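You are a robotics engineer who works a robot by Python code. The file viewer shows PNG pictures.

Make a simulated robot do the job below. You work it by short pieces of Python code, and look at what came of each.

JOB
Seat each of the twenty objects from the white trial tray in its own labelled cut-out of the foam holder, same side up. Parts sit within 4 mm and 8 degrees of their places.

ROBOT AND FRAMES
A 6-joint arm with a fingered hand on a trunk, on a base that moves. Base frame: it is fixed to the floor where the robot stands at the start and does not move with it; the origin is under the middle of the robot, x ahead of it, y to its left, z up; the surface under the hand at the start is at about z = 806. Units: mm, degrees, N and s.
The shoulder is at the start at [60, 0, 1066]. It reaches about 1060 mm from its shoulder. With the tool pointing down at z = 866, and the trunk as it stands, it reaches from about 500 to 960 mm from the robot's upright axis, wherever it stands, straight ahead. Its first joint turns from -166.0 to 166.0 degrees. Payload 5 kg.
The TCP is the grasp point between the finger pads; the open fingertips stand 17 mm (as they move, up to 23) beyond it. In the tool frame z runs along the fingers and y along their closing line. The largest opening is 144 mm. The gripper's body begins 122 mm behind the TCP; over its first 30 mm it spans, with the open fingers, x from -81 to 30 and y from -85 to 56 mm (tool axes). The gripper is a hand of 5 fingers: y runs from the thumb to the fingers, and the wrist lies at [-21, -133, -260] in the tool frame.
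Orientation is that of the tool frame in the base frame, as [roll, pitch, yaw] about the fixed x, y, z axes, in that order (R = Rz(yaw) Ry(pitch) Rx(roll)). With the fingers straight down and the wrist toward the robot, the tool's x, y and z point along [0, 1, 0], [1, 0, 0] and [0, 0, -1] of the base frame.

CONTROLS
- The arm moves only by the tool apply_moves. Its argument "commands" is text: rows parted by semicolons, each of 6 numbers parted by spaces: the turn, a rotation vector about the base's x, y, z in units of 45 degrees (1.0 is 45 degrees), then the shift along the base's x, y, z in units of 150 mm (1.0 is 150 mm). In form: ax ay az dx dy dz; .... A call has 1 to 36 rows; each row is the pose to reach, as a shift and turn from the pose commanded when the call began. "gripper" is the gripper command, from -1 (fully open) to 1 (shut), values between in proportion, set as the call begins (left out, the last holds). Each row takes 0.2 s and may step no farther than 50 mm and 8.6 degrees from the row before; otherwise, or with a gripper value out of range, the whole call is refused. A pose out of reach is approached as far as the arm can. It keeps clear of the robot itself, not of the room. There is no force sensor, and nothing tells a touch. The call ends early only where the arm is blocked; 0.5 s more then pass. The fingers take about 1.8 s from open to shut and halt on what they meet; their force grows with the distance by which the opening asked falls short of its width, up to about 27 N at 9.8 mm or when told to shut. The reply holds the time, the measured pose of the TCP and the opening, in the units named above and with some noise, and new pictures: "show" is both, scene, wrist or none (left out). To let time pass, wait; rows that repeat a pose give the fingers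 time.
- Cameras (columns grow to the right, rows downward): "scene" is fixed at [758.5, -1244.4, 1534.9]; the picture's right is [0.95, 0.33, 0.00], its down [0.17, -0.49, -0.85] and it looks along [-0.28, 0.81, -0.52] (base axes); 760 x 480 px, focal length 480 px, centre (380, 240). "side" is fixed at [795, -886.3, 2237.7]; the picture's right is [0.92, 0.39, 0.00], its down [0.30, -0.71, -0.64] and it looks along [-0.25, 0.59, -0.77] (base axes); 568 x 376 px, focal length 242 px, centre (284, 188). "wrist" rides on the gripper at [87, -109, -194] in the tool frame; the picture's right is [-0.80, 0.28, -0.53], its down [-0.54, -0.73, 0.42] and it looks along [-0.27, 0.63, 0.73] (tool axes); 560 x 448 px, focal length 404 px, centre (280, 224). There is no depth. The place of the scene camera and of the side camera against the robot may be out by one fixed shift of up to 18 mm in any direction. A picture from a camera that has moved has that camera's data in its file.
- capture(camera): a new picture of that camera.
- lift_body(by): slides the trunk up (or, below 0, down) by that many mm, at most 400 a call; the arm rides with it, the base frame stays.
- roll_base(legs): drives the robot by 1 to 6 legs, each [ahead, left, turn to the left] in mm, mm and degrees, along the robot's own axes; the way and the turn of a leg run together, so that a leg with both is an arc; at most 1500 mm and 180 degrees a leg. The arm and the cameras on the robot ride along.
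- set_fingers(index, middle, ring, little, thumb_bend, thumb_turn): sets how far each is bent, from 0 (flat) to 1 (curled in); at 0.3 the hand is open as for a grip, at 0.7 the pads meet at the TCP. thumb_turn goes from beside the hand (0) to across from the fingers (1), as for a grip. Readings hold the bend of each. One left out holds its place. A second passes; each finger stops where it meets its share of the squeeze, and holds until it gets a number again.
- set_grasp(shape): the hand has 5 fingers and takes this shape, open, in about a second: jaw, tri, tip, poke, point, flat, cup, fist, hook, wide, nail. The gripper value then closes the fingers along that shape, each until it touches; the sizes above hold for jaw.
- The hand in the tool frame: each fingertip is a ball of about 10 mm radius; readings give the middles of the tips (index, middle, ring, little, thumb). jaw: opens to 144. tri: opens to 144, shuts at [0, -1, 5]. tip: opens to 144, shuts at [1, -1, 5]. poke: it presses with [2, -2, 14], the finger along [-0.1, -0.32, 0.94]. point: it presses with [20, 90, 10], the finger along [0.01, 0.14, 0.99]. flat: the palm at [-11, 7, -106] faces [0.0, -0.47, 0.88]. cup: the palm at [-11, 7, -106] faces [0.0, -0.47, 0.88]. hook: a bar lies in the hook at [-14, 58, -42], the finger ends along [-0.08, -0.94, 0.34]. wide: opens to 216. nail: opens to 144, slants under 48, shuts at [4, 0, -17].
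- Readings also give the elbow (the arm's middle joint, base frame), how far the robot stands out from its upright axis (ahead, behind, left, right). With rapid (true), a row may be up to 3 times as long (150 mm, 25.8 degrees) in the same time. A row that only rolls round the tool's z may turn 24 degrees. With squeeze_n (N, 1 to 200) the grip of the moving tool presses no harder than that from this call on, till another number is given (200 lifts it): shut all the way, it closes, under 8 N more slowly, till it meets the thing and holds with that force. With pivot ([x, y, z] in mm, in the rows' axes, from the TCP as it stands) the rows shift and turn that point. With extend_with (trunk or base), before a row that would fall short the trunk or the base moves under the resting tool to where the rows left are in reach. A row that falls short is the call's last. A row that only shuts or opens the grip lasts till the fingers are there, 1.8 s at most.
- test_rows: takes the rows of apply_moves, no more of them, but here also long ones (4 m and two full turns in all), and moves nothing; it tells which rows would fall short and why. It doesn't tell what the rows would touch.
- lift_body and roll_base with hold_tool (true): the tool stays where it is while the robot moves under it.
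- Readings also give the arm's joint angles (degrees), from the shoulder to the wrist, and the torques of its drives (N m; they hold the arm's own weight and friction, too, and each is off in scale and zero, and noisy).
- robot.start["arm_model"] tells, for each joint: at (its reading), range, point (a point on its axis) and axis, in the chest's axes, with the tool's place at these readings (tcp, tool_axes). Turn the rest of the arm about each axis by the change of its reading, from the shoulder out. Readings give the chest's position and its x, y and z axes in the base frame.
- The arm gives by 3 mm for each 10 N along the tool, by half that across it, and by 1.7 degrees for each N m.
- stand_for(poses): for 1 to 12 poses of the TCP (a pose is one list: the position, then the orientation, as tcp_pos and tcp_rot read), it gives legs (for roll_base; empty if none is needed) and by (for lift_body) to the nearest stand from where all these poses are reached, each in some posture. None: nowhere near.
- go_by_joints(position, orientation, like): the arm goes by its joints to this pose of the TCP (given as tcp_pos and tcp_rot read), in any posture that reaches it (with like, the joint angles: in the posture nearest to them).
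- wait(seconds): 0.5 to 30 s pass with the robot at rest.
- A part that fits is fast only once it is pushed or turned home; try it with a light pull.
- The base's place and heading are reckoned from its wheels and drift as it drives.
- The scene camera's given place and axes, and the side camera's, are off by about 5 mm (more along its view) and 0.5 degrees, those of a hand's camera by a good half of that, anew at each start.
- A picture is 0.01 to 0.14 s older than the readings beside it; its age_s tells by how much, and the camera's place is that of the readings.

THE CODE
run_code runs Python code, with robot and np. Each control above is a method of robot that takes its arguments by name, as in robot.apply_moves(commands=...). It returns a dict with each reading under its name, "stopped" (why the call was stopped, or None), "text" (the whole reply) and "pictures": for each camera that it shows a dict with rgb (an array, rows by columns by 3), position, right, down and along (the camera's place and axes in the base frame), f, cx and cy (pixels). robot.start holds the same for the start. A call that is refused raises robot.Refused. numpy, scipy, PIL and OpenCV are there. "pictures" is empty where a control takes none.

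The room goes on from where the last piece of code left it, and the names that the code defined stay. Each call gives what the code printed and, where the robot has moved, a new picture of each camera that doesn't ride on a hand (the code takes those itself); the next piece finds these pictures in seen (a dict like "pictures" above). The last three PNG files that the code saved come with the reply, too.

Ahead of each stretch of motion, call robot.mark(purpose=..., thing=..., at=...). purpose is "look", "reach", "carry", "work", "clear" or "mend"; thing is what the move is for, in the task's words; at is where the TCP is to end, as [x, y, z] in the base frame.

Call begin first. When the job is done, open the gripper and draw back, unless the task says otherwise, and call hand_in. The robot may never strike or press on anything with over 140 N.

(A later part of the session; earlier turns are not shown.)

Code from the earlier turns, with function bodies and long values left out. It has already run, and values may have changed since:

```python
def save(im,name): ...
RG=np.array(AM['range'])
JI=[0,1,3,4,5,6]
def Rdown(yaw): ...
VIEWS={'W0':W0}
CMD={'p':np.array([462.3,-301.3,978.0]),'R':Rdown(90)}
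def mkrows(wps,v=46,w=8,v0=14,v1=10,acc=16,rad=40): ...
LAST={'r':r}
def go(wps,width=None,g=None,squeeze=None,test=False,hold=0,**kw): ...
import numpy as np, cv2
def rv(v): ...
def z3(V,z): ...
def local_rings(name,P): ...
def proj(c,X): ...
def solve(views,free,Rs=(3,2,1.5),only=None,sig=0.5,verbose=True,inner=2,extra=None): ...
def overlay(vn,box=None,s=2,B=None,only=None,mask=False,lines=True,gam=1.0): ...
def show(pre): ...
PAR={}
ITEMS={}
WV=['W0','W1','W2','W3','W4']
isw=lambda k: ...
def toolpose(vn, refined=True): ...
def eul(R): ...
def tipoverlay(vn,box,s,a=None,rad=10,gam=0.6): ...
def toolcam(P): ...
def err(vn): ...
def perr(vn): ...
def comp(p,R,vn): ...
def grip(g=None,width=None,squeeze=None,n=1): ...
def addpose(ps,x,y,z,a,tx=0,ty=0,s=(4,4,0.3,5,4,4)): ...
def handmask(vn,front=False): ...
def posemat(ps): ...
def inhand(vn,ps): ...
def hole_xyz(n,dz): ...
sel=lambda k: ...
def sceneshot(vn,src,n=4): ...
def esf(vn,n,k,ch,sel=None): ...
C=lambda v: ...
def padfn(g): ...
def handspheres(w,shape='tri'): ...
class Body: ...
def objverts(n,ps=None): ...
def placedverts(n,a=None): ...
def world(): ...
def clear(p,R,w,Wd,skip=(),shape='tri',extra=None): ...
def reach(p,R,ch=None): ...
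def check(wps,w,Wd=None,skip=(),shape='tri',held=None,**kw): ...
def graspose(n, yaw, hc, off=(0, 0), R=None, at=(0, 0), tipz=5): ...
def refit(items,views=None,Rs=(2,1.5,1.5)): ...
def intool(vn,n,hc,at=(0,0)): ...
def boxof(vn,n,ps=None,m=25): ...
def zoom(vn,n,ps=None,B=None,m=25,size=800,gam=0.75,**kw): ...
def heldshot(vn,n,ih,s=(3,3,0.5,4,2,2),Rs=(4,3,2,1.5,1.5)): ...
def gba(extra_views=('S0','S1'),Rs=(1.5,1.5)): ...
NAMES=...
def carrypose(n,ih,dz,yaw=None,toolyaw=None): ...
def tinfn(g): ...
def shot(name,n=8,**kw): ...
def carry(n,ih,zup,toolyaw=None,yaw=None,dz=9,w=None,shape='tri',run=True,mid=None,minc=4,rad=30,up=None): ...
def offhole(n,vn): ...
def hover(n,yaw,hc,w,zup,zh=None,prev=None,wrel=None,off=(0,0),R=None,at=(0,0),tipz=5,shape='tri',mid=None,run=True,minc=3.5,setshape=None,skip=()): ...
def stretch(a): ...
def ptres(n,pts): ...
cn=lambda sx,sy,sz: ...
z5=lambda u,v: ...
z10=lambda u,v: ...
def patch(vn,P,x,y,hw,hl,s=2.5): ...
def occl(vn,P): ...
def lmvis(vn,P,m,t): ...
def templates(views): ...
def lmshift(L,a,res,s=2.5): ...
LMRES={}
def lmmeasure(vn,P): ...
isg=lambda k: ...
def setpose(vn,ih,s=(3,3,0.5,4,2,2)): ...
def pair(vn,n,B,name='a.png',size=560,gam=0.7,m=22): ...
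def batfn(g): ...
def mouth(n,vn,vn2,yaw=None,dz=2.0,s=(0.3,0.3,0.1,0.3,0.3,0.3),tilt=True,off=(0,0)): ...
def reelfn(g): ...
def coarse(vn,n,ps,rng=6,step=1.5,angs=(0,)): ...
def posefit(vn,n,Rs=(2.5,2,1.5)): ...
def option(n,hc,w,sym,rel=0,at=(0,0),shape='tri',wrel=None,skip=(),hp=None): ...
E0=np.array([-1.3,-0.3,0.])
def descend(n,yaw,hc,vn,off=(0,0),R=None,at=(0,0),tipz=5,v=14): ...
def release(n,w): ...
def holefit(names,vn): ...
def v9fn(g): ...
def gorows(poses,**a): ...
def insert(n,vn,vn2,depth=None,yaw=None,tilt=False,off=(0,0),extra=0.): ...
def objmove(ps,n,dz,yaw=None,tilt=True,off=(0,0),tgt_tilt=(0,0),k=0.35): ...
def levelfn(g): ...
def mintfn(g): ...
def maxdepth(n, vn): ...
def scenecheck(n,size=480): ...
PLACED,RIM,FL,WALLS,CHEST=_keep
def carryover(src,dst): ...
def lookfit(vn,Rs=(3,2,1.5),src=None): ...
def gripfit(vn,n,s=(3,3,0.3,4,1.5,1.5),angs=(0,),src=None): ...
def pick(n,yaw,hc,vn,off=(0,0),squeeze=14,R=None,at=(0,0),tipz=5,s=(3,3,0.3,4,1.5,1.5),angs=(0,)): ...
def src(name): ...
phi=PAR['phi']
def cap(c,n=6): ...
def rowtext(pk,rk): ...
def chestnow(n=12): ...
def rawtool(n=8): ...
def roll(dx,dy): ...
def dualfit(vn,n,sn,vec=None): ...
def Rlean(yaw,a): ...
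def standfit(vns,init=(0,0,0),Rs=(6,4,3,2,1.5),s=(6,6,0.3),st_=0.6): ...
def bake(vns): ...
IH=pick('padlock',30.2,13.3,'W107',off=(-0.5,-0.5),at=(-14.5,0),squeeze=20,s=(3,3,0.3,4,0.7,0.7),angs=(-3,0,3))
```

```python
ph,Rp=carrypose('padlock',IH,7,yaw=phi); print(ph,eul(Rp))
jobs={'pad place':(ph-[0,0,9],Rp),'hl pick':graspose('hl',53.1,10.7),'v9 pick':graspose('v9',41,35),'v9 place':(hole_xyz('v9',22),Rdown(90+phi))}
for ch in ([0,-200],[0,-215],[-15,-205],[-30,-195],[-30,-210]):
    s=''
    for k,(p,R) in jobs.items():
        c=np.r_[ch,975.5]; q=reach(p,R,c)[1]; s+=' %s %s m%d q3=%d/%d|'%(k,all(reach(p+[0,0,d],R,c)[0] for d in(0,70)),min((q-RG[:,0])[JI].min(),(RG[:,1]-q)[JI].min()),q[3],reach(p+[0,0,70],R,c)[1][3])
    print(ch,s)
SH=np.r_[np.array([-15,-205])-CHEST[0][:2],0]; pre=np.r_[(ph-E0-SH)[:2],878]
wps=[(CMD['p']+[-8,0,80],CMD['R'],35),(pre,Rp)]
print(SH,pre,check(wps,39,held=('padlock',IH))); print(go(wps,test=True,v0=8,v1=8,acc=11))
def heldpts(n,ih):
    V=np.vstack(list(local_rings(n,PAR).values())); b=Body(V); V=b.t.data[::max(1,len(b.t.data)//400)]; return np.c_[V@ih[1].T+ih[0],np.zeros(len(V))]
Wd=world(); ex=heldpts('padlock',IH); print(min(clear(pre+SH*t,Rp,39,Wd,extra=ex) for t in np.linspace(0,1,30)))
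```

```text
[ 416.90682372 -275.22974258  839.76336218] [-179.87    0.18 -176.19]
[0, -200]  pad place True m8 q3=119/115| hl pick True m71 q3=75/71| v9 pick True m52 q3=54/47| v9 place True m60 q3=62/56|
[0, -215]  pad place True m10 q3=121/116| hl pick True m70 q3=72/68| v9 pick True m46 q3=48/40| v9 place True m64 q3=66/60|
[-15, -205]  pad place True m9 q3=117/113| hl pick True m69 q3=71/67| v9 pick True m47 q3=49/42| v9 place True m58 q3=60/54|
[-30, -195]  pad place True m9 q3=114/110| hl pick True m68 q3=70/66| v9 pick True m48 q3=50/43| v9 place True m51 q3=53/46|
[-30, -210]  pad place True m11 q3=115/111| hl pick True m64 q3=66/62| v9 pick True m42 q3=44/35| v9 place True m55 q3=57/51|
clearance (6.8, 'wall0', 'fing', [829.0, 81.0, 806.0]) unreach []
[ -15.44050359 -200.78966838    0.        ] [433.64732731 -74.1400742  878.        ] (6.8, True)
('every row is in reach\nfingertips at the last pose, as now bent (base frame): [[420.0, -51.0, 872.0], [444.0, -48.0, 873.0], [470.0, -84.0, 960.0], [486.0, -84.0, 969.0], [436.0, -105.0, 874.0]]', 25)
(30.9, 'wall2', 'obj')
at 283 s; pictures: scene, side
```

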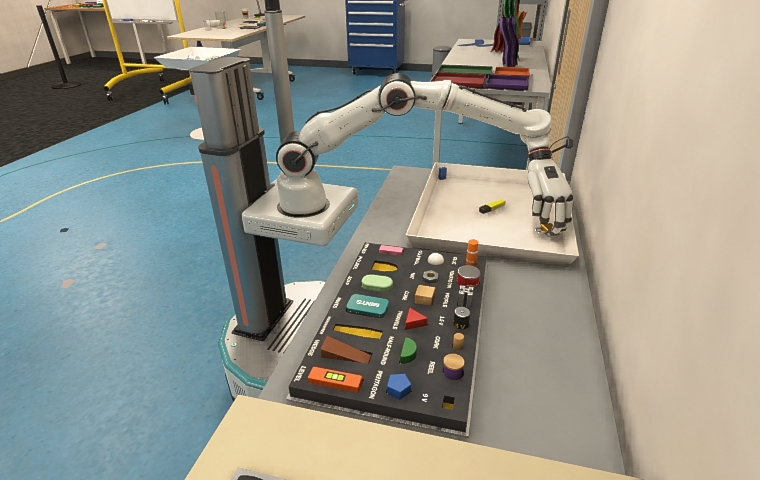

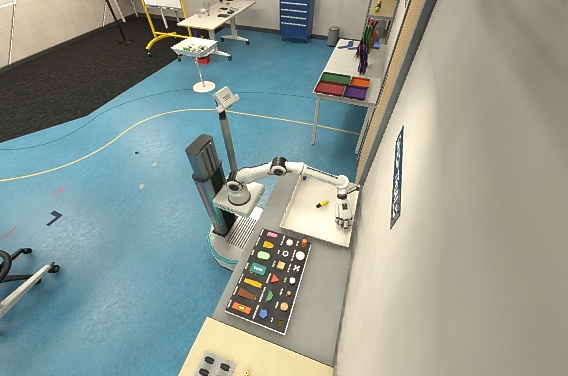

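```python
robot.mark(purpose='carry',thing=NAMES['padlock'],at=(ph-[0,0,7+PAR['h_padlock.dep']]).round().tolist())
r=go(wps,v0=8,v1=8,acc=11); print(r['fingertips'])
p=shot('W110',held='padlock'); WV.remove('W110'); setpose('W110',IH,s=(2,2,0.7,3,2,2)); p['posed']=[('padlock','pW110')]
B=solve(['W110'],lambda k:k.startswith('pW110.'),Rs=(4,3,2,1.5),inner=1,only=['padlock']); show('pW110.'); print(inhand('W110','pW110')[0],IH[0]); pair('W110','padlock',B)
```

```text
t 288.8 pos [434.8, -75.5, 877.7] rot [-179.8, -0.1, -176.8] w 35.1 q [26.8, 6.8, 0.0, 115.0, 2.3, 96.5, -161.0] stop None
[[13.5, 26.0, 5.8], [-12.5, 26.9, 4.7], [-36.5, -5.4, -93.3], [-52.4, -8.3, -99.9], [-0.5, -29.2, 4.2]]
{} W110:57/0.22
pW110. x=445.13(0.28) y=-76.46(0.50) z=859.82(0.60) a=5.39(0.55) tx=-0.11(1.41) ty=0.69(1.23)
[-13.91446179  -2.48586203  17.09145443] [-13.5730802   -2.37502765  17.19643575]
at 289 s; pictures: scene, side, a.png
```

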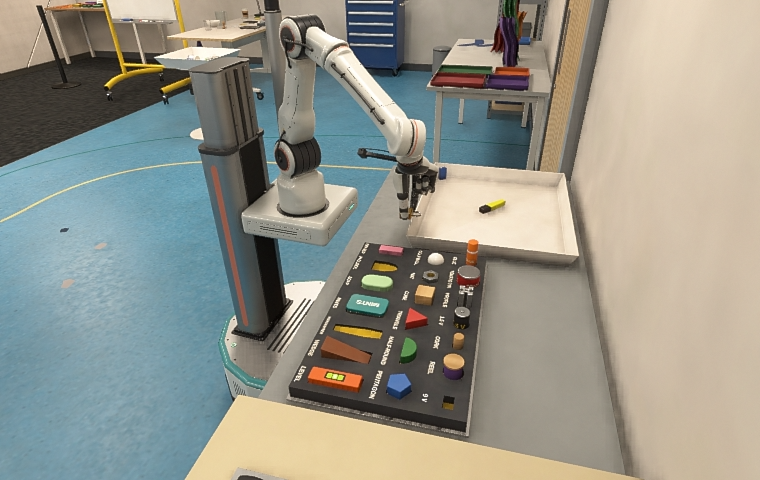

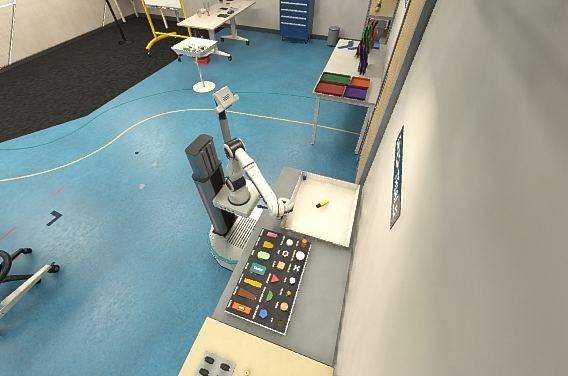

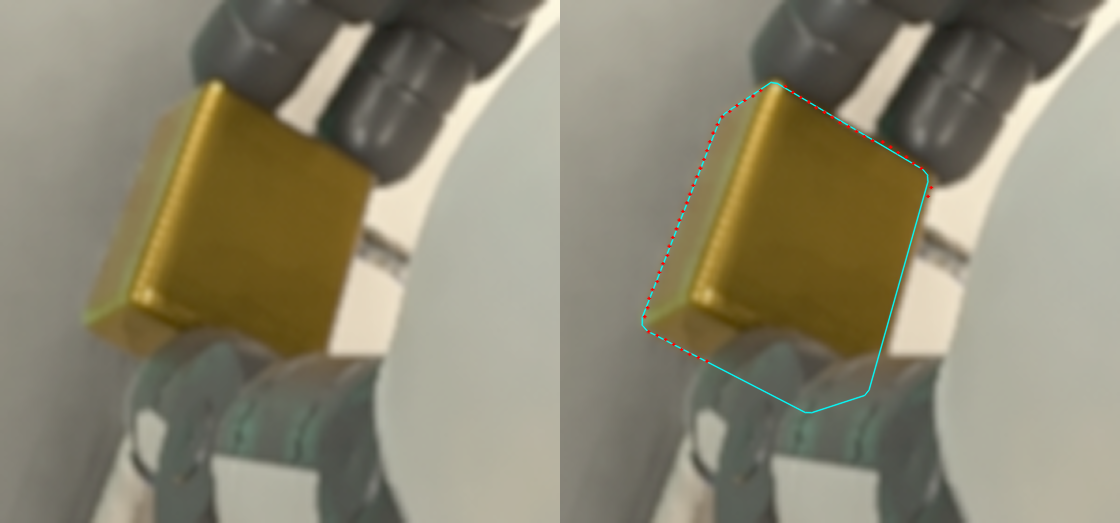

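```python
IH=inhand('W110','pW110')
r=roll(-15,-202); print(CMD['p'],CHEST[0],r['fingertips'])
p=shot('W111',held='padlock'); setpose('W111',IH); p['posed']=[('padlock','pW111')]; p['skip']={'padlock'}
save(overlay('W111',(0,0,560,448),1.8,gam=0.9),'a.png')
```

```text
t 290.4 pos [419.9, -277.4, 876.7] rot [-180.0, -0.2, -176.3] w 35.0 q [26.8, 7.1, 0.0, 114.9, 2.1, 96.8, -161.5] stop None
[-13.5, -204.8, -0.1] [-11.8, -204.0, 975.5]
chest [ -13.8 -201.     0.3] -0.04 tcp [ -15.16 -203.3     0.42] by chest [ -13.85 -201.3     0.3 ] [ 0.08 -0.11  0.38]
[ 420.74747265 -275.50607268  878.        ] [ -14.61184932 -204.78370142  975.5       ] [[13.5, 26.0, 5.8], [-12.5, 26.9, 4.7], [-36.5, -5.4, -93.3], [-52.4, -8.3, -99.9], [-0.5, -29.2, 4.2]]
at 290 s; pictures: scene, side, a.png
```

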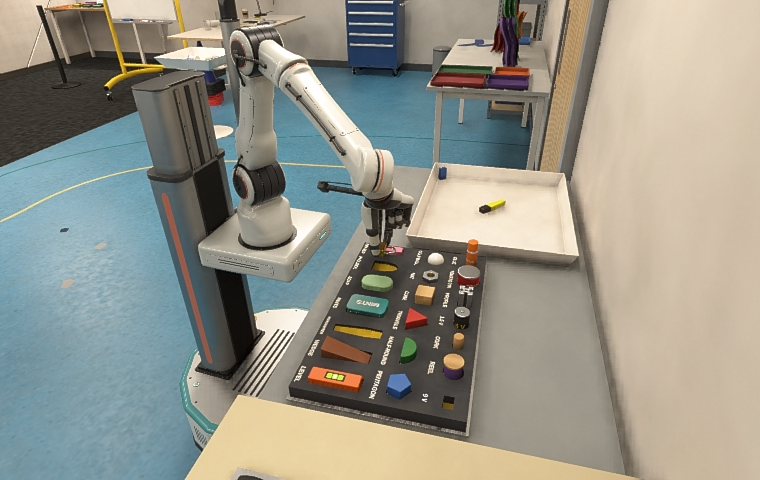

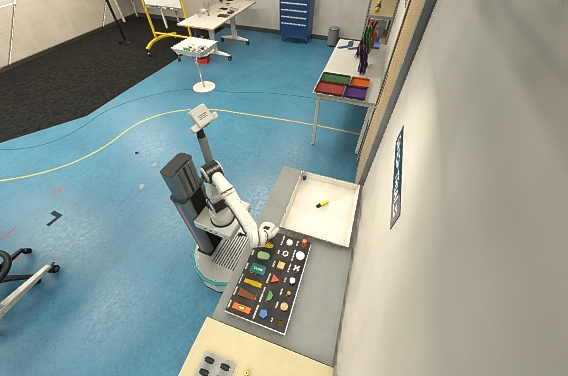

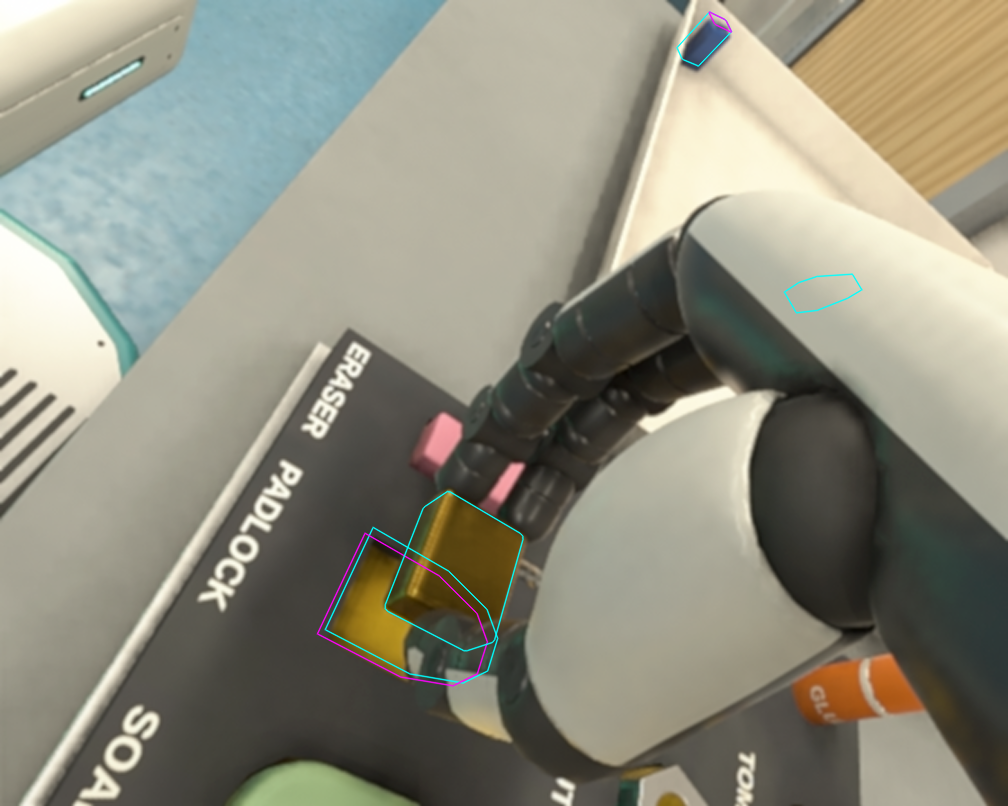

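```python
B=standfit('W111',(-1.5,3,0),Rs=(4,3,2,1.5,1.5),st_=0.3); print(LMRES['W111']); bake('W111')
setpose('W111',IH,s=(1,1,0.5,2,1,1)); VIEWS['W111']['skip']=set()
B2=solve(['W111'],lambda k:k.startswith('pW111.'),Rs=(3,2,1.5),inner=1); VIEWS['W111']['skip']={'padlock'}; show('pW111.'); print(inhand('W111','pW111')[0],offhole('padlock','W111')); perr('W111')
pair('W111','padlock',B2); B=dualfit('W111','padlock','S111')
```

```text
{'W111': (4, 0.38)} W111:85/0.56
stx. x=-1.86(0.45) y=2.35(0.38) a=0.08(0.06)
{'W111:t0': -0.0, 'W111:r0': 0.17, 'W111:t1': 0.01, 'W111:r1': 0.03, 'W111:t2': 0.28, 'W111:r2': 0.0}
[('T27', np.float64(0.64), np.float64(-0.46)), ('T28', np.float64(0.47), np.float64(-0.39)), ('T32', np.float64(0.14), np.float64(0.04)), ('T33', np.float64(0.12), np.float64(-0.09))]
drift [-5.93  0.88  0.  ] 0.355 chest [ -16.5 -203.2  975.5]
{'W111': (4, 0.36)} W111:117/0.51
pW111. x=429.00(0.31) y=-276.78(0.38) z=860.89(0.47) a=5.69(0.88) tx=0.30(0.98) ty=0.83(0.93)
[-13.80191     -2.43324254  17.03403919] [-1.65927693 -0.04578123 45.27560583]
W111 err [-3.89 -2.05 -0.04] [0.12 0.35 0.17]
{'S111:r0': np.float64(-0.005), 'S111:r1': np.float64(-0.016), 'S111:r2': np.float64(-0.018)}
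{} W111:32/0.28 S111:5/0.57
pW111. x=428.91(0.31) y=-276.74(0.39) z=860.80(0.47) a=5.66(0.91) tx=0.15(0.98) ty=0.67(0.93)
off hole [-1.75 -0.   45.18]
at 290 s; pictures: a.png, dual.png
```

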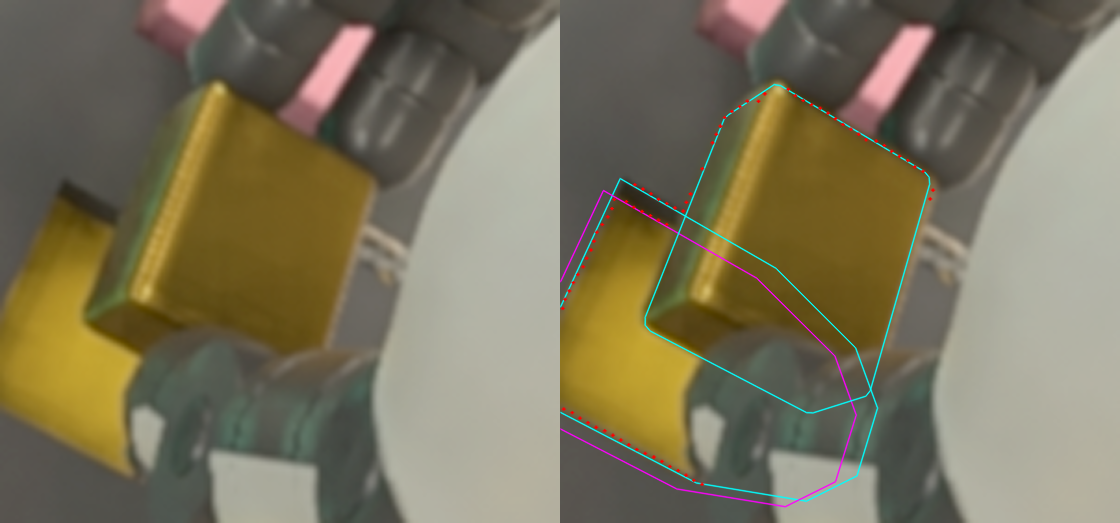

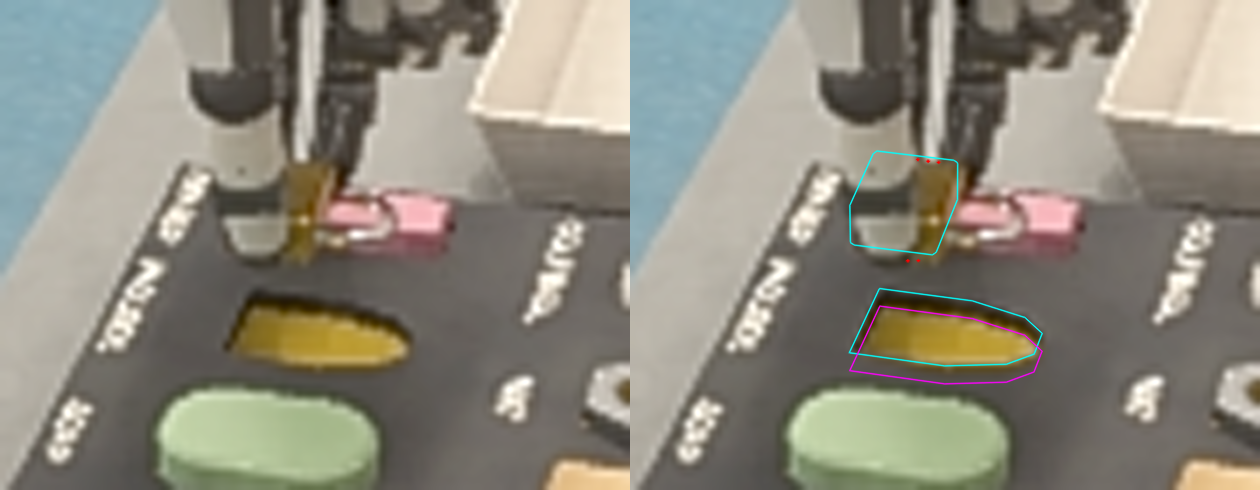

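```python
IH=inhand('W111','pW111'); holefit(['h_padlock'],'W111'); templates(['W111'])
a=objmove('pW111','padlock',16,phi,False); b=objmove('pW111','padlock',4.5,phi,False); print(b[0],eul(b[1]),reach(*b)[:2],clear(b[0]-[0,0,7],b[1],50,world(),('padlock',)))
r=go([(a[0],a[1],6),b],v=16,v0=8,v1=4,acc=6); print(r['fingertips'])
B=heldshot('W112','padlock',IH,s=(0.5,0.5,0.3,0.7,0.5,0.5),Rs=(3,2,1.5)); holefit(['h_padlock'],'W112'); pair('W112','padlock',B); print(maxdepth('padlock','W112'))
p=sceneshot('S112','W112',n=8); c=proj(C('S112'),posemat('pW112')[0]); bb=(c[0]-30,c[1]-25,c[0]+30,c[1]+20)
save(np.hstack([overlay('S112',bb,10,gam=0.7,lines=False),overlay('S112',bb,10,gam=0.7)]),'dual.png')
```

```text
h_padlock. x=430.68(0.04) y=-276.73(0.02) dep=8.03(0.07) l=65.75(0.08) w=43.00(0.06) x2=2.97(0.28) x1=24.42(0.22) w1=30.73(0.24) w2=13.60(0.32)
W111 err [-3.93 -2.36  0.59] [0.08 0.35 0.17]
off hole [-1.81 -0.34 45.81] yaw 1.38
[ 419.94505671 -273.42306708  836.89468449] [-179.87    0.18 -177.53] (np.True_, array([  26.62299374,   10.30364978,    0.        ,  117.30738333,
          6.63767548,   89.3355308 , -160.68188304])) (3.1, 'eraser', 'fing')
t 291.7 pos [421.3, -279.6, 836.2] rot [180.0, -0.2, -177.5] w 35.0 q [27.1, 10.2, 0.0, 117.5, 6.1, 90.0, -161.3] stop None
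[[13.5, 26.0, 5.8], [-12.5, 26.9, 4.7], [-36.5, -5.4, -93.3], [-52.4, -8.3, -99.9], [-0.5, -29.2, 4.2]]
{'W112': (4, 0.09)} W112:66/0.62
W112 err [-3.5  -1.31 -0.3 ] [0.27 0.27 0.37]
pW112. x=430.60(0.32) y=-276.29(0.24) z=819.49(0.28) a=4.54(0.54) tx=0.36(0.50) ty=0.68(0.47)
moved in hand [0.36 0.11 0.08 0.07 0.05 0.07] off hole [-0.08  0.44  3.88]
h_padlock. x=430.70(0.04) y=-276.72(0.02) dep=8.03(0.06) l=65.70(0.08) w=42.98(0.06) x2=2.94(0.29) x1=24.32(0.21) w1=30.80(0.23) w2=13.63(0.32)
W112 err [-3.59 -1.7   0.07] [0.27 0.29 0.35]
off hole [-0.2   0.03  4.24] yaw 0.24
1.6955344629995353
at 292 s; pictures: scene, side, a.png, dual.png
```

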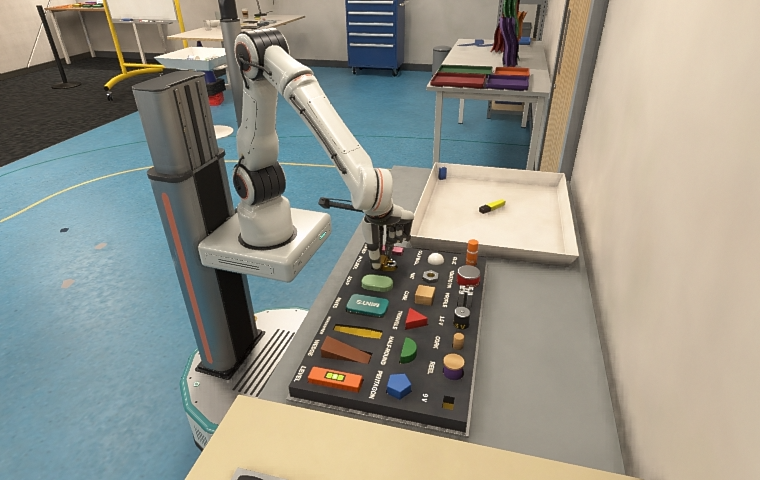

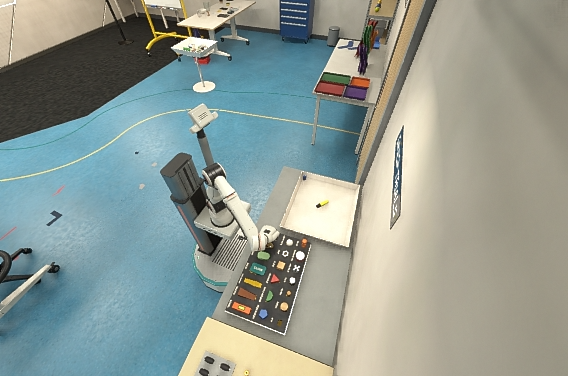

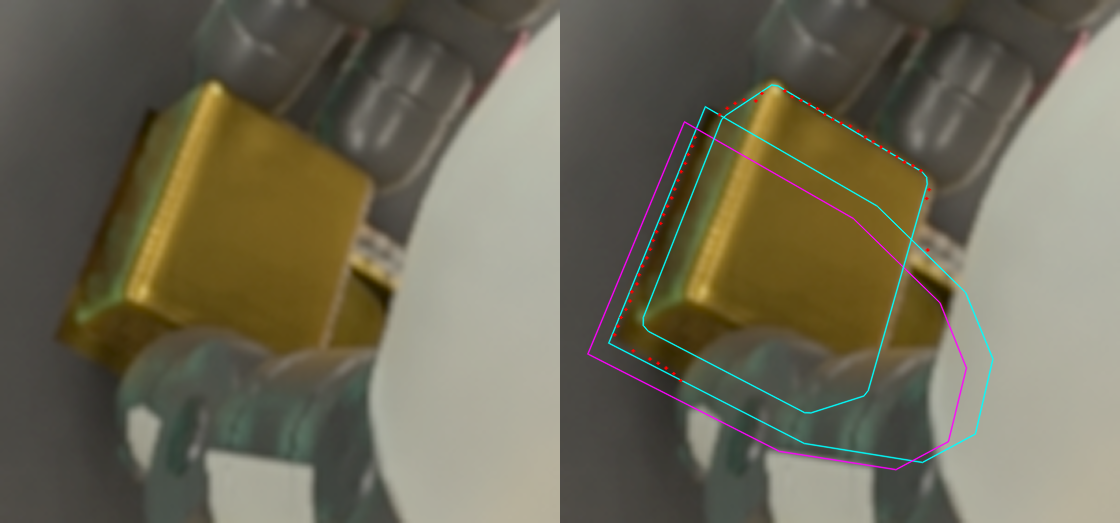

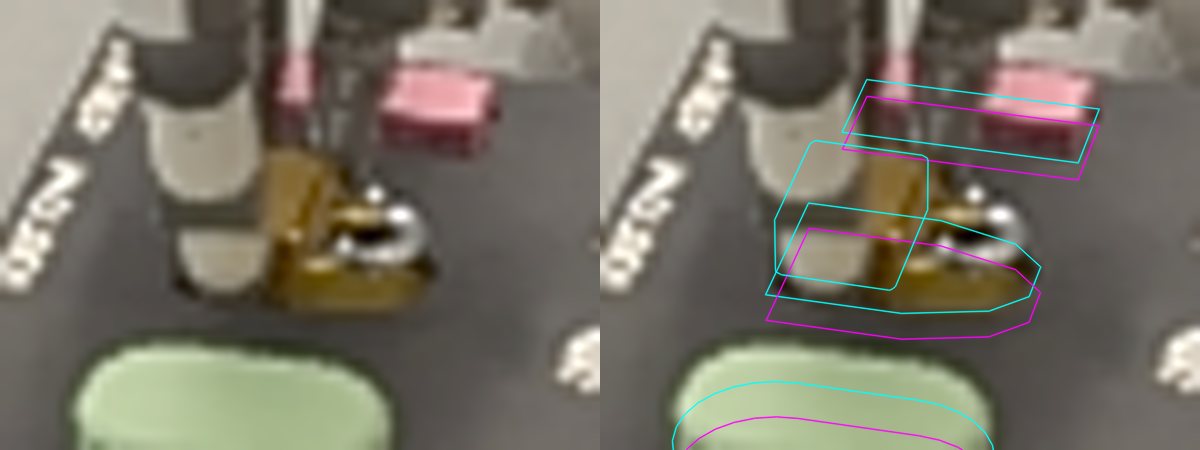

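```python
insert('padlock','W112','W113',depth=2.2,yaw=phi,off=(0.9,0.45))
```

```text
t 292.6 pos [420.5, -278.8, 832.8] rot [180.0, -0.1, -178.0] w 33.5 q [27.1, 10.5, 0.0, 117.9, 6.8, 88.8, -160.9] stop None
[[13.5, 26.0, 5.8], [-12.2, 26.5, 5.3], [-36.5, -5.4, -93.3], [-52.4, -8.3, -99.9], [-0.5, -29.2, 4.2]] [-0.8  1.7  0.1  1.  -0.1 -0.3  0. ]
W113 err [-3.93 -1.85  1.44] [0.2  0.21 0.12]
if unslipped, base at [-0.25 -0.28 -0.79]
at 293 s; pictures: scene, side, ins.png
```

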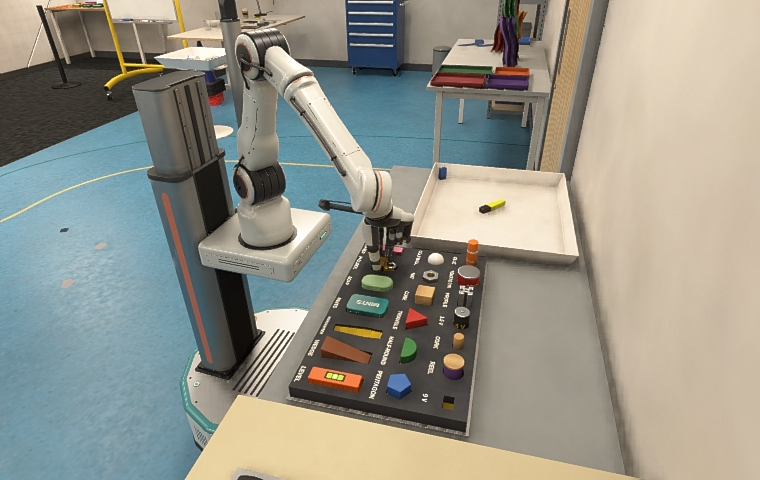

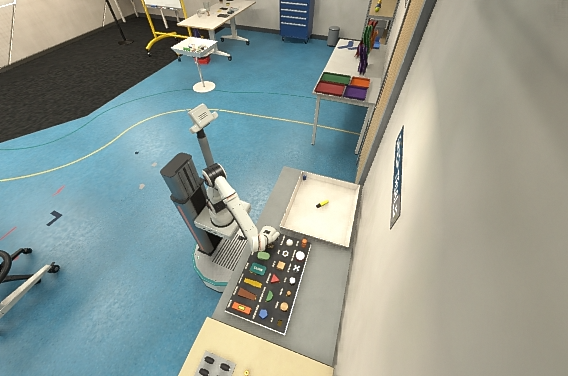

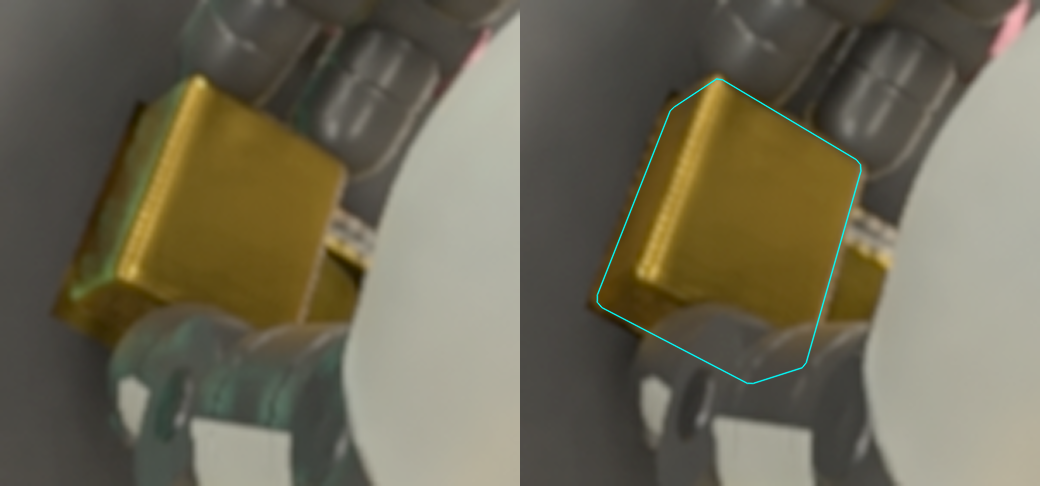

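```python
release('padlock',46); scenecheck('padlock')
```

```text
t 294.1 pos [420.8, -278.7, 832.5] rot [-179.9, -0.1, -178.0] w 50.3 q [27.1, 10.6, 0.0, 117.9, 6.9, 88.7, -160.8] stop None
[[12.2, 34.8, 5.5], [-12.4, 33.8, 4.4], [-34.1, -9.9, -80.2], [-52.0, -12.6, -88.5], [-0.1, -34.6, 4.1]] [0.57, 0.57, 0.96, 0.97, 0.56, 1.0]
at 294 s; pictures: scene, side, rel.png, sc.png
```

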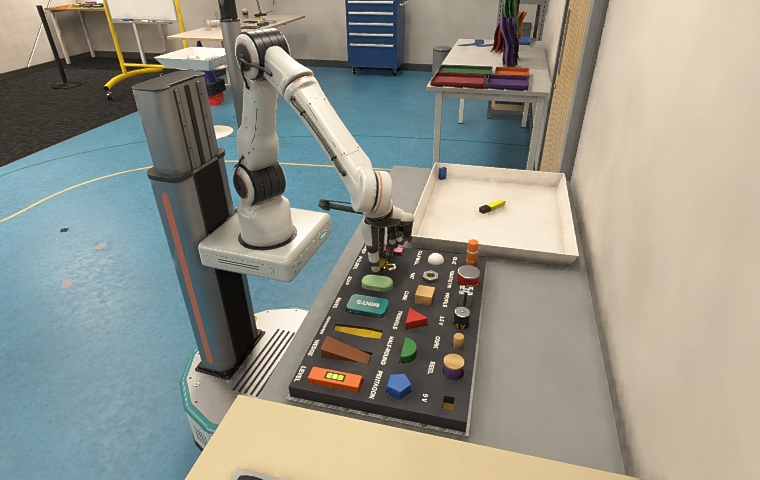

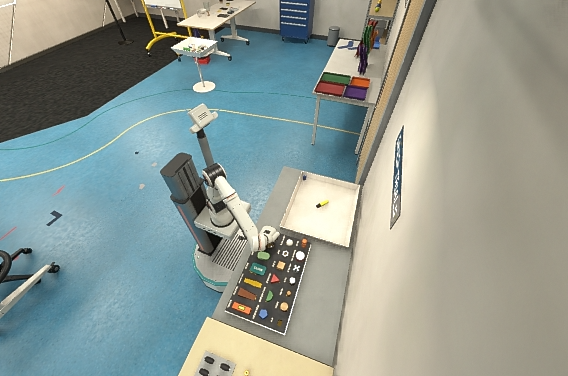

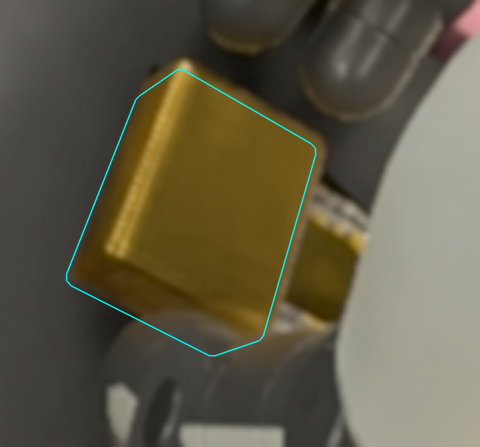

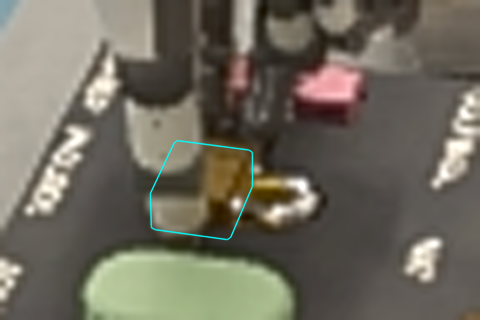

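```python
Wd=world(); show('v9.'); show('h_v9.'); print(ITEMS['v9'])
for lean in (0,-3,3):
  for w in (28,31):
    for hc in (31,33,35):
        R=Rlean(41,lean); pg,Rg=graspose('v9',41,hc,(0,0),R); print(lean,w,hc,min(clear(pg+[0,0,d],Rg,w,Wd,('v9',)) for d in(0,8,16,30)),reach(pg,Rg)[0])
for w in (36,40):
    pg,Rg=graspose('v9',131,33); print('131',w,min(clear(pg+[0,0,d],Rg,w,Wd,('v9',)) for d in(0,8,16,30)),reach(pg,Rg)[0])
    pg,Rg=graspose('v9',-49,33); print('-49',w,min(clear(pg+[0,0,d],Rg,w,Wd,('v9',)) for d in(0,8,16,30)),reach(pg,Rg)[0])
for y in (4.3,94.3): print(y,clear(hole_xyz('v9',20),Rdown(y),36,Wd,('v9',)),reach(hole_xyz('v9',20),Rdown(y))[0])
for k,b in WALLS.items(): print(k,np.round(b.t.data.min(0)),np.round(b.t.data.max(0)))
def wallverts(): pass
print([ (v,np.round(VIEWS[v]['position'])) for v in WV if VIEWS[v]['position'][1]>150 and VIEWS[v]['position'][0]<600])
```

```text
v9. x=443.34(0.06) y=363.07(0.09) a=-49.06(0.21) l=16.25(0.09) w=25.60(0.14) h=42.07(0.25)
h_v9. x=673.44(0.68) y=-652.21(0.71) dep=18.56(0.91) l=19.47(0.82) w=28.69(0.76)
{'kind': 'rect', 'hole': False, 'fn': <function v9fn at 0x7f3d527dab60>, 'opt': {'sil': {'vec': [-1.2, -0.3, 0.6]}, 'top': {'vec': [-1, 0, 1], 'lo': 0.2}}}
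0 28 31 (2.2, 'wall2', 'thumb') True
0 28 33 (2.8, 'wall2', 'thumb') True
0 28 35 (3.5, 'wall2', 'thumb') True
0 31 31 (1.6, 'wall2', 'thumb') True
0 31 33 (2.1, 'wall2', 'thumb') True
0 31 35 (2.9, 'wall2', 'thumb') True
-3 28 31 (1.3, 'wall2', 'thumb') True
-3 28 33 (2.2, 'wall2', 'thumb') True
-3 28 35 (2.7, 'wall2', 'thumb') True
-3 31 31 (0.4, 'wall2', 'thumb') True
-3 31 33 (1.5, 'wall2', 'thumb') True
-3 31 35 (2.0, 'wall2', 'thumb') True
3 28 31 (3.0, 'wall2', 'thumb') True
3 28 33 (3.5, 'wall2', 'thumb') True
3 28 35 (4.2, 'wall2', 'thumb') True
3 31 31 (2.2, 'wall2', 'thumb') True
3 31 33 (2.9, 'wall2', 'thumb') True
3 31 35 (3.4, 'wall2', 'thumb') True
131 36 (-5.2, 'wall2', 'thumb') True
-49 36 (-9.4, 'wall2', 'fing') False
131 40 (-6.4, 'wall2', 'thumb') True
-49 40 (-9.4, 'wall2', 'fing') False
4.3 (8.8, 'reel', 'thumb') True
94.3 (28.1, 'pent', 'thumb') True
wall0 [838. -97. 787.] [900. 436. 830.]
wall1 [409. 382. 787.] [856. 436. 830.]
wall2 [ 409. -131.  787.] [463. 402. 830.]
wall3 [ 448. -131.  787.] [900. -80. 830.]
[('W5', array([ 576.,  245., 1108.])), ('W6', array([ 578.,  243., 1043.])), ('W7', array([ 579.,  242., 1043.])), ('W24', array([ 502.,  318., 1061.])), ('W25', array([ 505.,  315., 1027.])), ('W26', array([ 505.,  315., 1027.])), ('W27', array([ 504.,  317., 1068.])), ('W31', array([ 383.,  278., 1052.])), ('W32', array([ 380.,  277., 1018.])), ('W33', array([ 380.,  277., 1018.])), ('W38', array([ 497.,  380., 1050.])), ('W39', array([ 497.,  380., 1010.])), ('W40', array([ 497.,  380., 1010.])), ('W53', array([ 385.,  251., 1047.])), ('W54', array([ 384.,  249., 1008.])), ('W55', array([ 384.,  249., 1008.])), ('W65', array([ 520.,  154., 1041.])), ('W66', array([ 520.,  152., 1002.])), ('W67', array([ 519.,  153., 1002.])), ('W71', array([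 530.,  279., 1039.])), ('W72', array([ 526.,  278., 1000.])), ('W73', array([ 526.,  278., 1000.]))]
at 294 s; pictures: none, as the robot has not moved
```

```python
res=[]; Wb={'v9':Wd['v9']}; Ww={k:v for k,v in Wd.items() if k.startswith('wall')}
for yaw in (35,38,41):
  for lean in (0,2.5):
    for side in (0,4,-4):
      for w in (26,28,30):
        for off in ((0,0),(0,-1),(-1,-1),(0,-2)):
            R=Rlean(yaw,lean); R=rv(R[:,1]*side)@R; pg,Rg=graspose('v9',yaw,34,off,R)
            a=min(clear(pg+[0,0,d],Rg,w,Ww)[0] for d in(0,6,12)); b=min(clear(pg+[0,0,d],Rg,w,Wb)[0] for d in(0,6,12)); res.append((min(a,b),a,b,yaw,lean,side,w,off))
res.sort(reverse=True); [print(x) for x in res[:12]]; print([x for x in res if x[4]==0 and x[5]==0][:6])
```

```text
(5.7, 5.7, 5.7, 38, 2.5, 0, 30, (-1, -1))
(5.6, 5.6, 5.7, 35, 2.5, 4, 30, (0, -1))
(5.6, 5.6, 5.7, 35, 2.5, 0, 30, (0, -1))
(5.5, 5.5, 5.7, 38, 2.5, -4, 30, (-1, -1))
(5.3, 5.3, 5.7, 35, 2.5, -4, 30, (0, -1))
(5.3, 5.3, 5.6, 35, 2.5, 4, 30, (-1, -1))
(5.2, 5.2, 5.7, 38, 2.5, 4, 30, (-1, -1))
(5.2, 5.2, 5.6, 35, 2.5, 0, 30, (-1, -1))
(5.1, 5.3, 5.1, 35, 2.5, -4, 28, (0, 0))
(5.1, 5.1, 5.8, 38, 0, 0, 30, (-1, -1))
(5.0, 5.6, 5.0, 35, 2.5, 4, 28, (0, 0))
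(5.0, 5.6, 5.0, 35, 2.5, 0, 28, (0, 0))
[(5.1, 5.1, 5.8, 38, 0, 0, 30, (-1, -1)), (5.0, 5.0, 5.8, 35, 0, 0, 30, (0, -1)), (4.9, 4.9, 5.1, 35, 0, 0, 28, (0, 0)), (4.8, 5.7, 4.8, 35, 0, 0, 30, (0, -2)), (4.8, 5.6, 4.8, 38, 0, 0, 28, (-1, -1)), (4.8, 5.6, 4.8, 35, 0, 0, 28, (0, -1))]
at 294 s; pictures: none, as the robot has not moved
```

```python
p0=CMD['p'].copy()
def hover2(n,yaw,hc,w,zup,zh,off=(0,0),at=(0,0),R=None,mid=None,skip=(),run=True,rise=45):
    # like hover, but the fingers keep their opening while they rise past the thing just set down
    pg,Rg=graspose(n,yaw,hc,off,R,at); p0=CMD['p'].copy(); pc=pg-E0; z0,z1=zup
    wps=[([*p0[:2],z0],CMD['R'],25)]+(mid or [])+[([*pc[:2],z1],Rg,20),([*pc[:2],zh],Rg)]
    Wd=world(); c,ok=check(wps,max(w,LAST['r']['width']),Wd,skip=skip)
    print('at grasp',min(clear(pg+[0,0,d],Rg,w,Wd,(n,)) for d in(0,8,16,30)),reach(pg,Rg)[0],np.round(pg,1))
    pk,rk=mkrows(wps,v1=8,acc=13); k=int(np.argmax(pk[:,2]>p0[2]+rise))+1; print(len(pk),k)
    if not run or not ok or c<2.5: return False
    robot.mark(purpose='reach',thing=NAMES[n],at=pg.round().tolist())
    return pk,rk,k
out=hover2('v9',38,34,29,(885,885),858,off=(-1,-1),skip=('padlock',),run=False)
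src('grip'); src('gval')
```

```text
clearance (3.3, 'eraser', 'fing', [420.0, -273.0, 830.0]) unreach []
at grasp (5.4, 'wall2', 'thumb') True [444.7 362.9 825.9]
23 2
at 294 s; pictures: none, as the robot has not moved
```

```python
up=CMD['p']+[0,-2,42]
robot.mark(purpose='clear',thing=NAMES['padlock'],at=up.round().tolist())
r=go([(up,CMD['R'])],v=24,v0=10,v1=14,acc=10)
B=lookfit('W114'); p=VIEWS['W114']; addpose('pRp',*hole_xyz('padlock',-PAR['h_padlock.dep']),phi,0,0,(2,2,3,4,3,3)); p['posed']=[('padlock','pRp')]
ps=sceneshot('S114','W114',n=8); ps['placed']=set(PLACED); ps['held']=None
b=boxof('W114','padlock','pRp',35); sc=560/max(b[2]-b[0],b[3]-b[1])
save(np.hstack([overlay('W114',b,sc,gam=0.7,lines=False),overlay('W114',b,sc,gam=0.7)]),'a.png')
c=proj(C('S114'),posemat('pRp')[0]); bb=(c[0]-30,c[1]-25,c[0]+30,c[1]+20)
save(np.hstack([overlay('S114',bb,10,gam=0.7,lines=False),overlay('S114',bb,10,gam=0.7)]),'dual.png')
```

```text
t 295.4 pos [421.3, -281.0, 873.5] rot [180.0, -0.1, -178.0] w 45.7 q [27.4, 7.3, 0.0, 115.4, 3.4, 95.3, -160.6] stop None
{'W114': (4, 0.03)} W114:24/0.29
W114 err [-3.43 -1.79  0.25] [0.16 0.24 0.14]
at 295 s; pictures: scene, side, a.png, dual.png
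```

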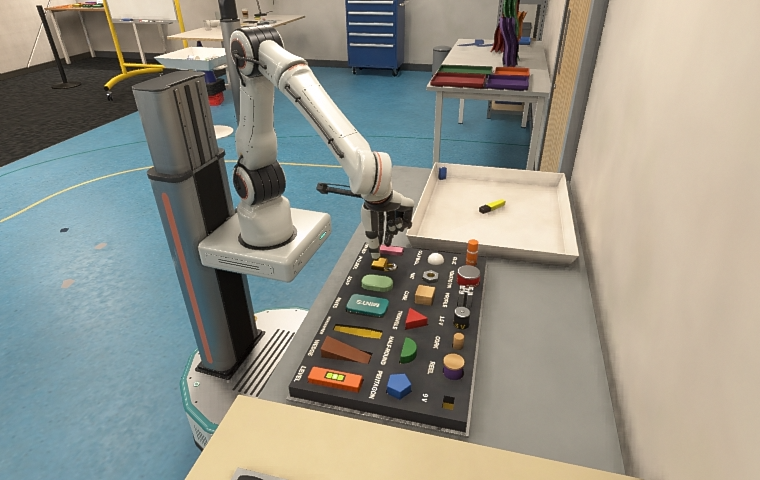

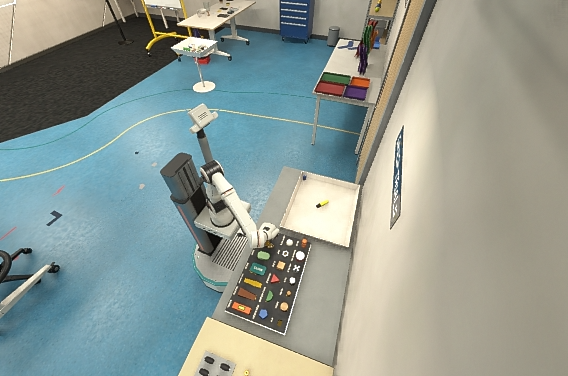

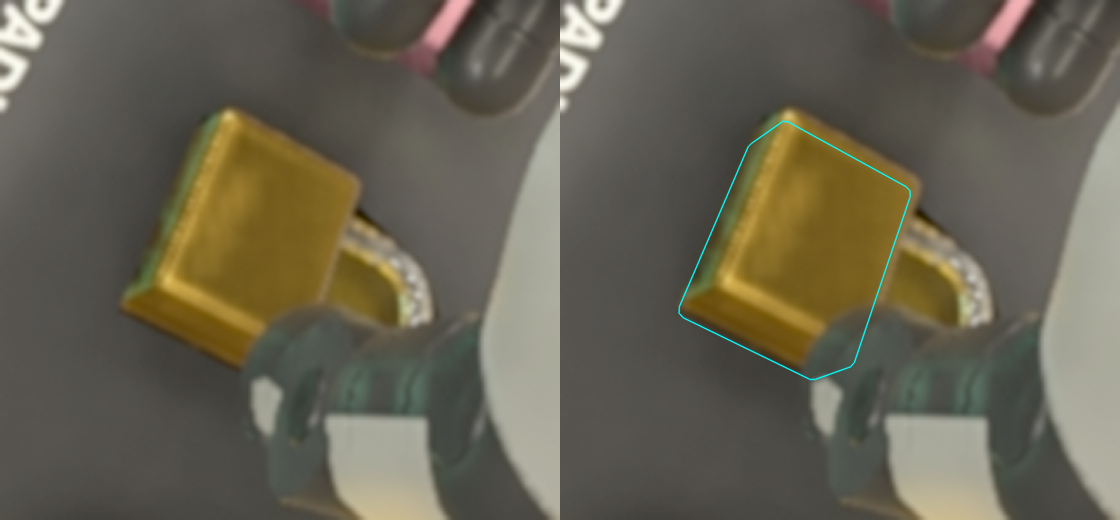

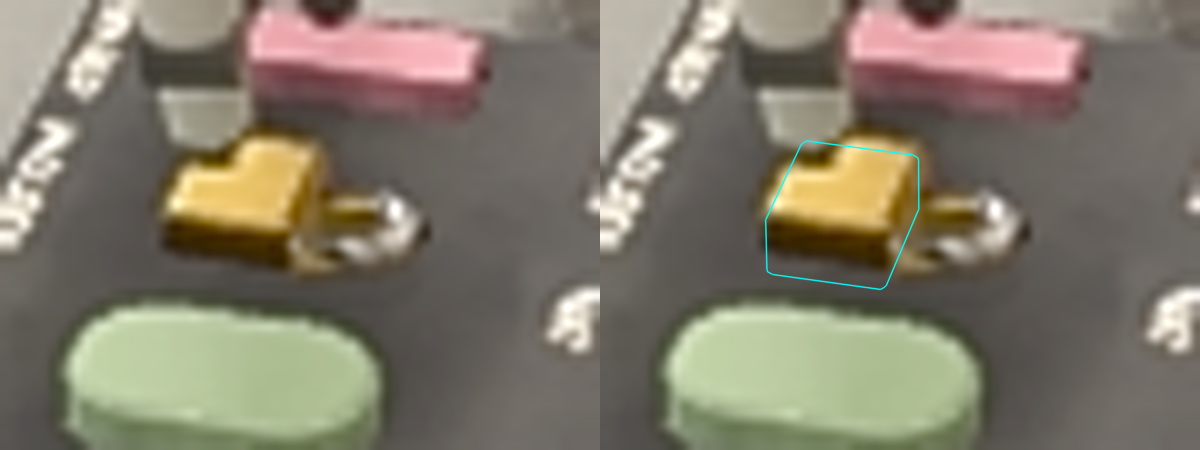

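```python
def zz(vn,c,h,sc,gam=0.7,**k): return overlay(vn,(c[0]-h,c[1]-h,c[0]+h,c[1]+h),sc,gam=gam,**k)
cw=np.round(proj(C('W114'),hole_xyz('padlock',8)+[-6,0,0])); cr=np.round(proj(C('Rpadlock'),hole_xyz('padlock',8)+[-6,0,0])); c2=np.round(proj(C('W113'),hole_xyz('padlock',14)+[-6,0,0]))
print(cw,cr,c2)
save(np.hstack([zz('W114',cw,45,8,lines=False),zz('Rpadlock',cr,45,8,lines=False)]),'a.png')
ps=sceneshot('S114','W114',n=30); ps['placed']=set(PLACED); ps['held']=None
cs=np.round(proj(C('S114'),hole_xyz('padlock',4))); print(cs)
save(np.hstack([zz('S114',cs,20,18,lines=False),zz('S111',cs,20,18,lines=False)]),'b.png')
src('ptres'); src('overlay')
```

```text
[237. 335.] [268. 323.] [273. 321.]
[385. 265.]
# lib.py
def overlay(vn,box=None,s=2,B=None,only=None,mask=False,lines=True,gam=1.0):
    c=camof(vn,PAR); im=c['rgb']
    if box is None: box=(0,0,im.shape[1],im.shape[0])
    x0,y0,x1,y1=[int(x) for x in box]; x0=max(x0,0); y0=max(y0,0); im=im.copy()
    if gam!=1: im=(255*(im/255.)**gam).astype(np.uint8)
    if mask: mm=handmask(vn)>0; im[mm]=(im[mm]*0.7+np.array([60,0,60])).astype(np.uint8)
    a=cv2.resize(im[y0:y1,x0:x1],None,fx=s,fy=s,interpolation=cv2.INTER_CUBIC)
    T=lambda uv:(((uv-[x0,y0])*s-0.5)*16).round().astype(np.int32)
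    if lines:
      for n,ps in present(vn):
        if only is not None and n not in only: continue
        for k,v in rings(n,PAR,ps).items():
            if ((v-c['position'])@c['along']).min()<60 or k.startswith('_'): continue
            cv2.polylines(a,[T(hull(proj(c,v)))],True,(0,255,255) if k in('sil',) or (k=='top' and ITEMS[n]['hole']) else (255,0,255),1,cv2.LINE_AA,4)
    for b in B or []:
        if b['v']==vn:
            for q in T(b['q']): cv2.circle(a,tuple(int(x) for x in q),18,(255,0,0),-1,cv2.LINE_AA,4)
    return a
at 295 s; pictures: a.png, b.png
```

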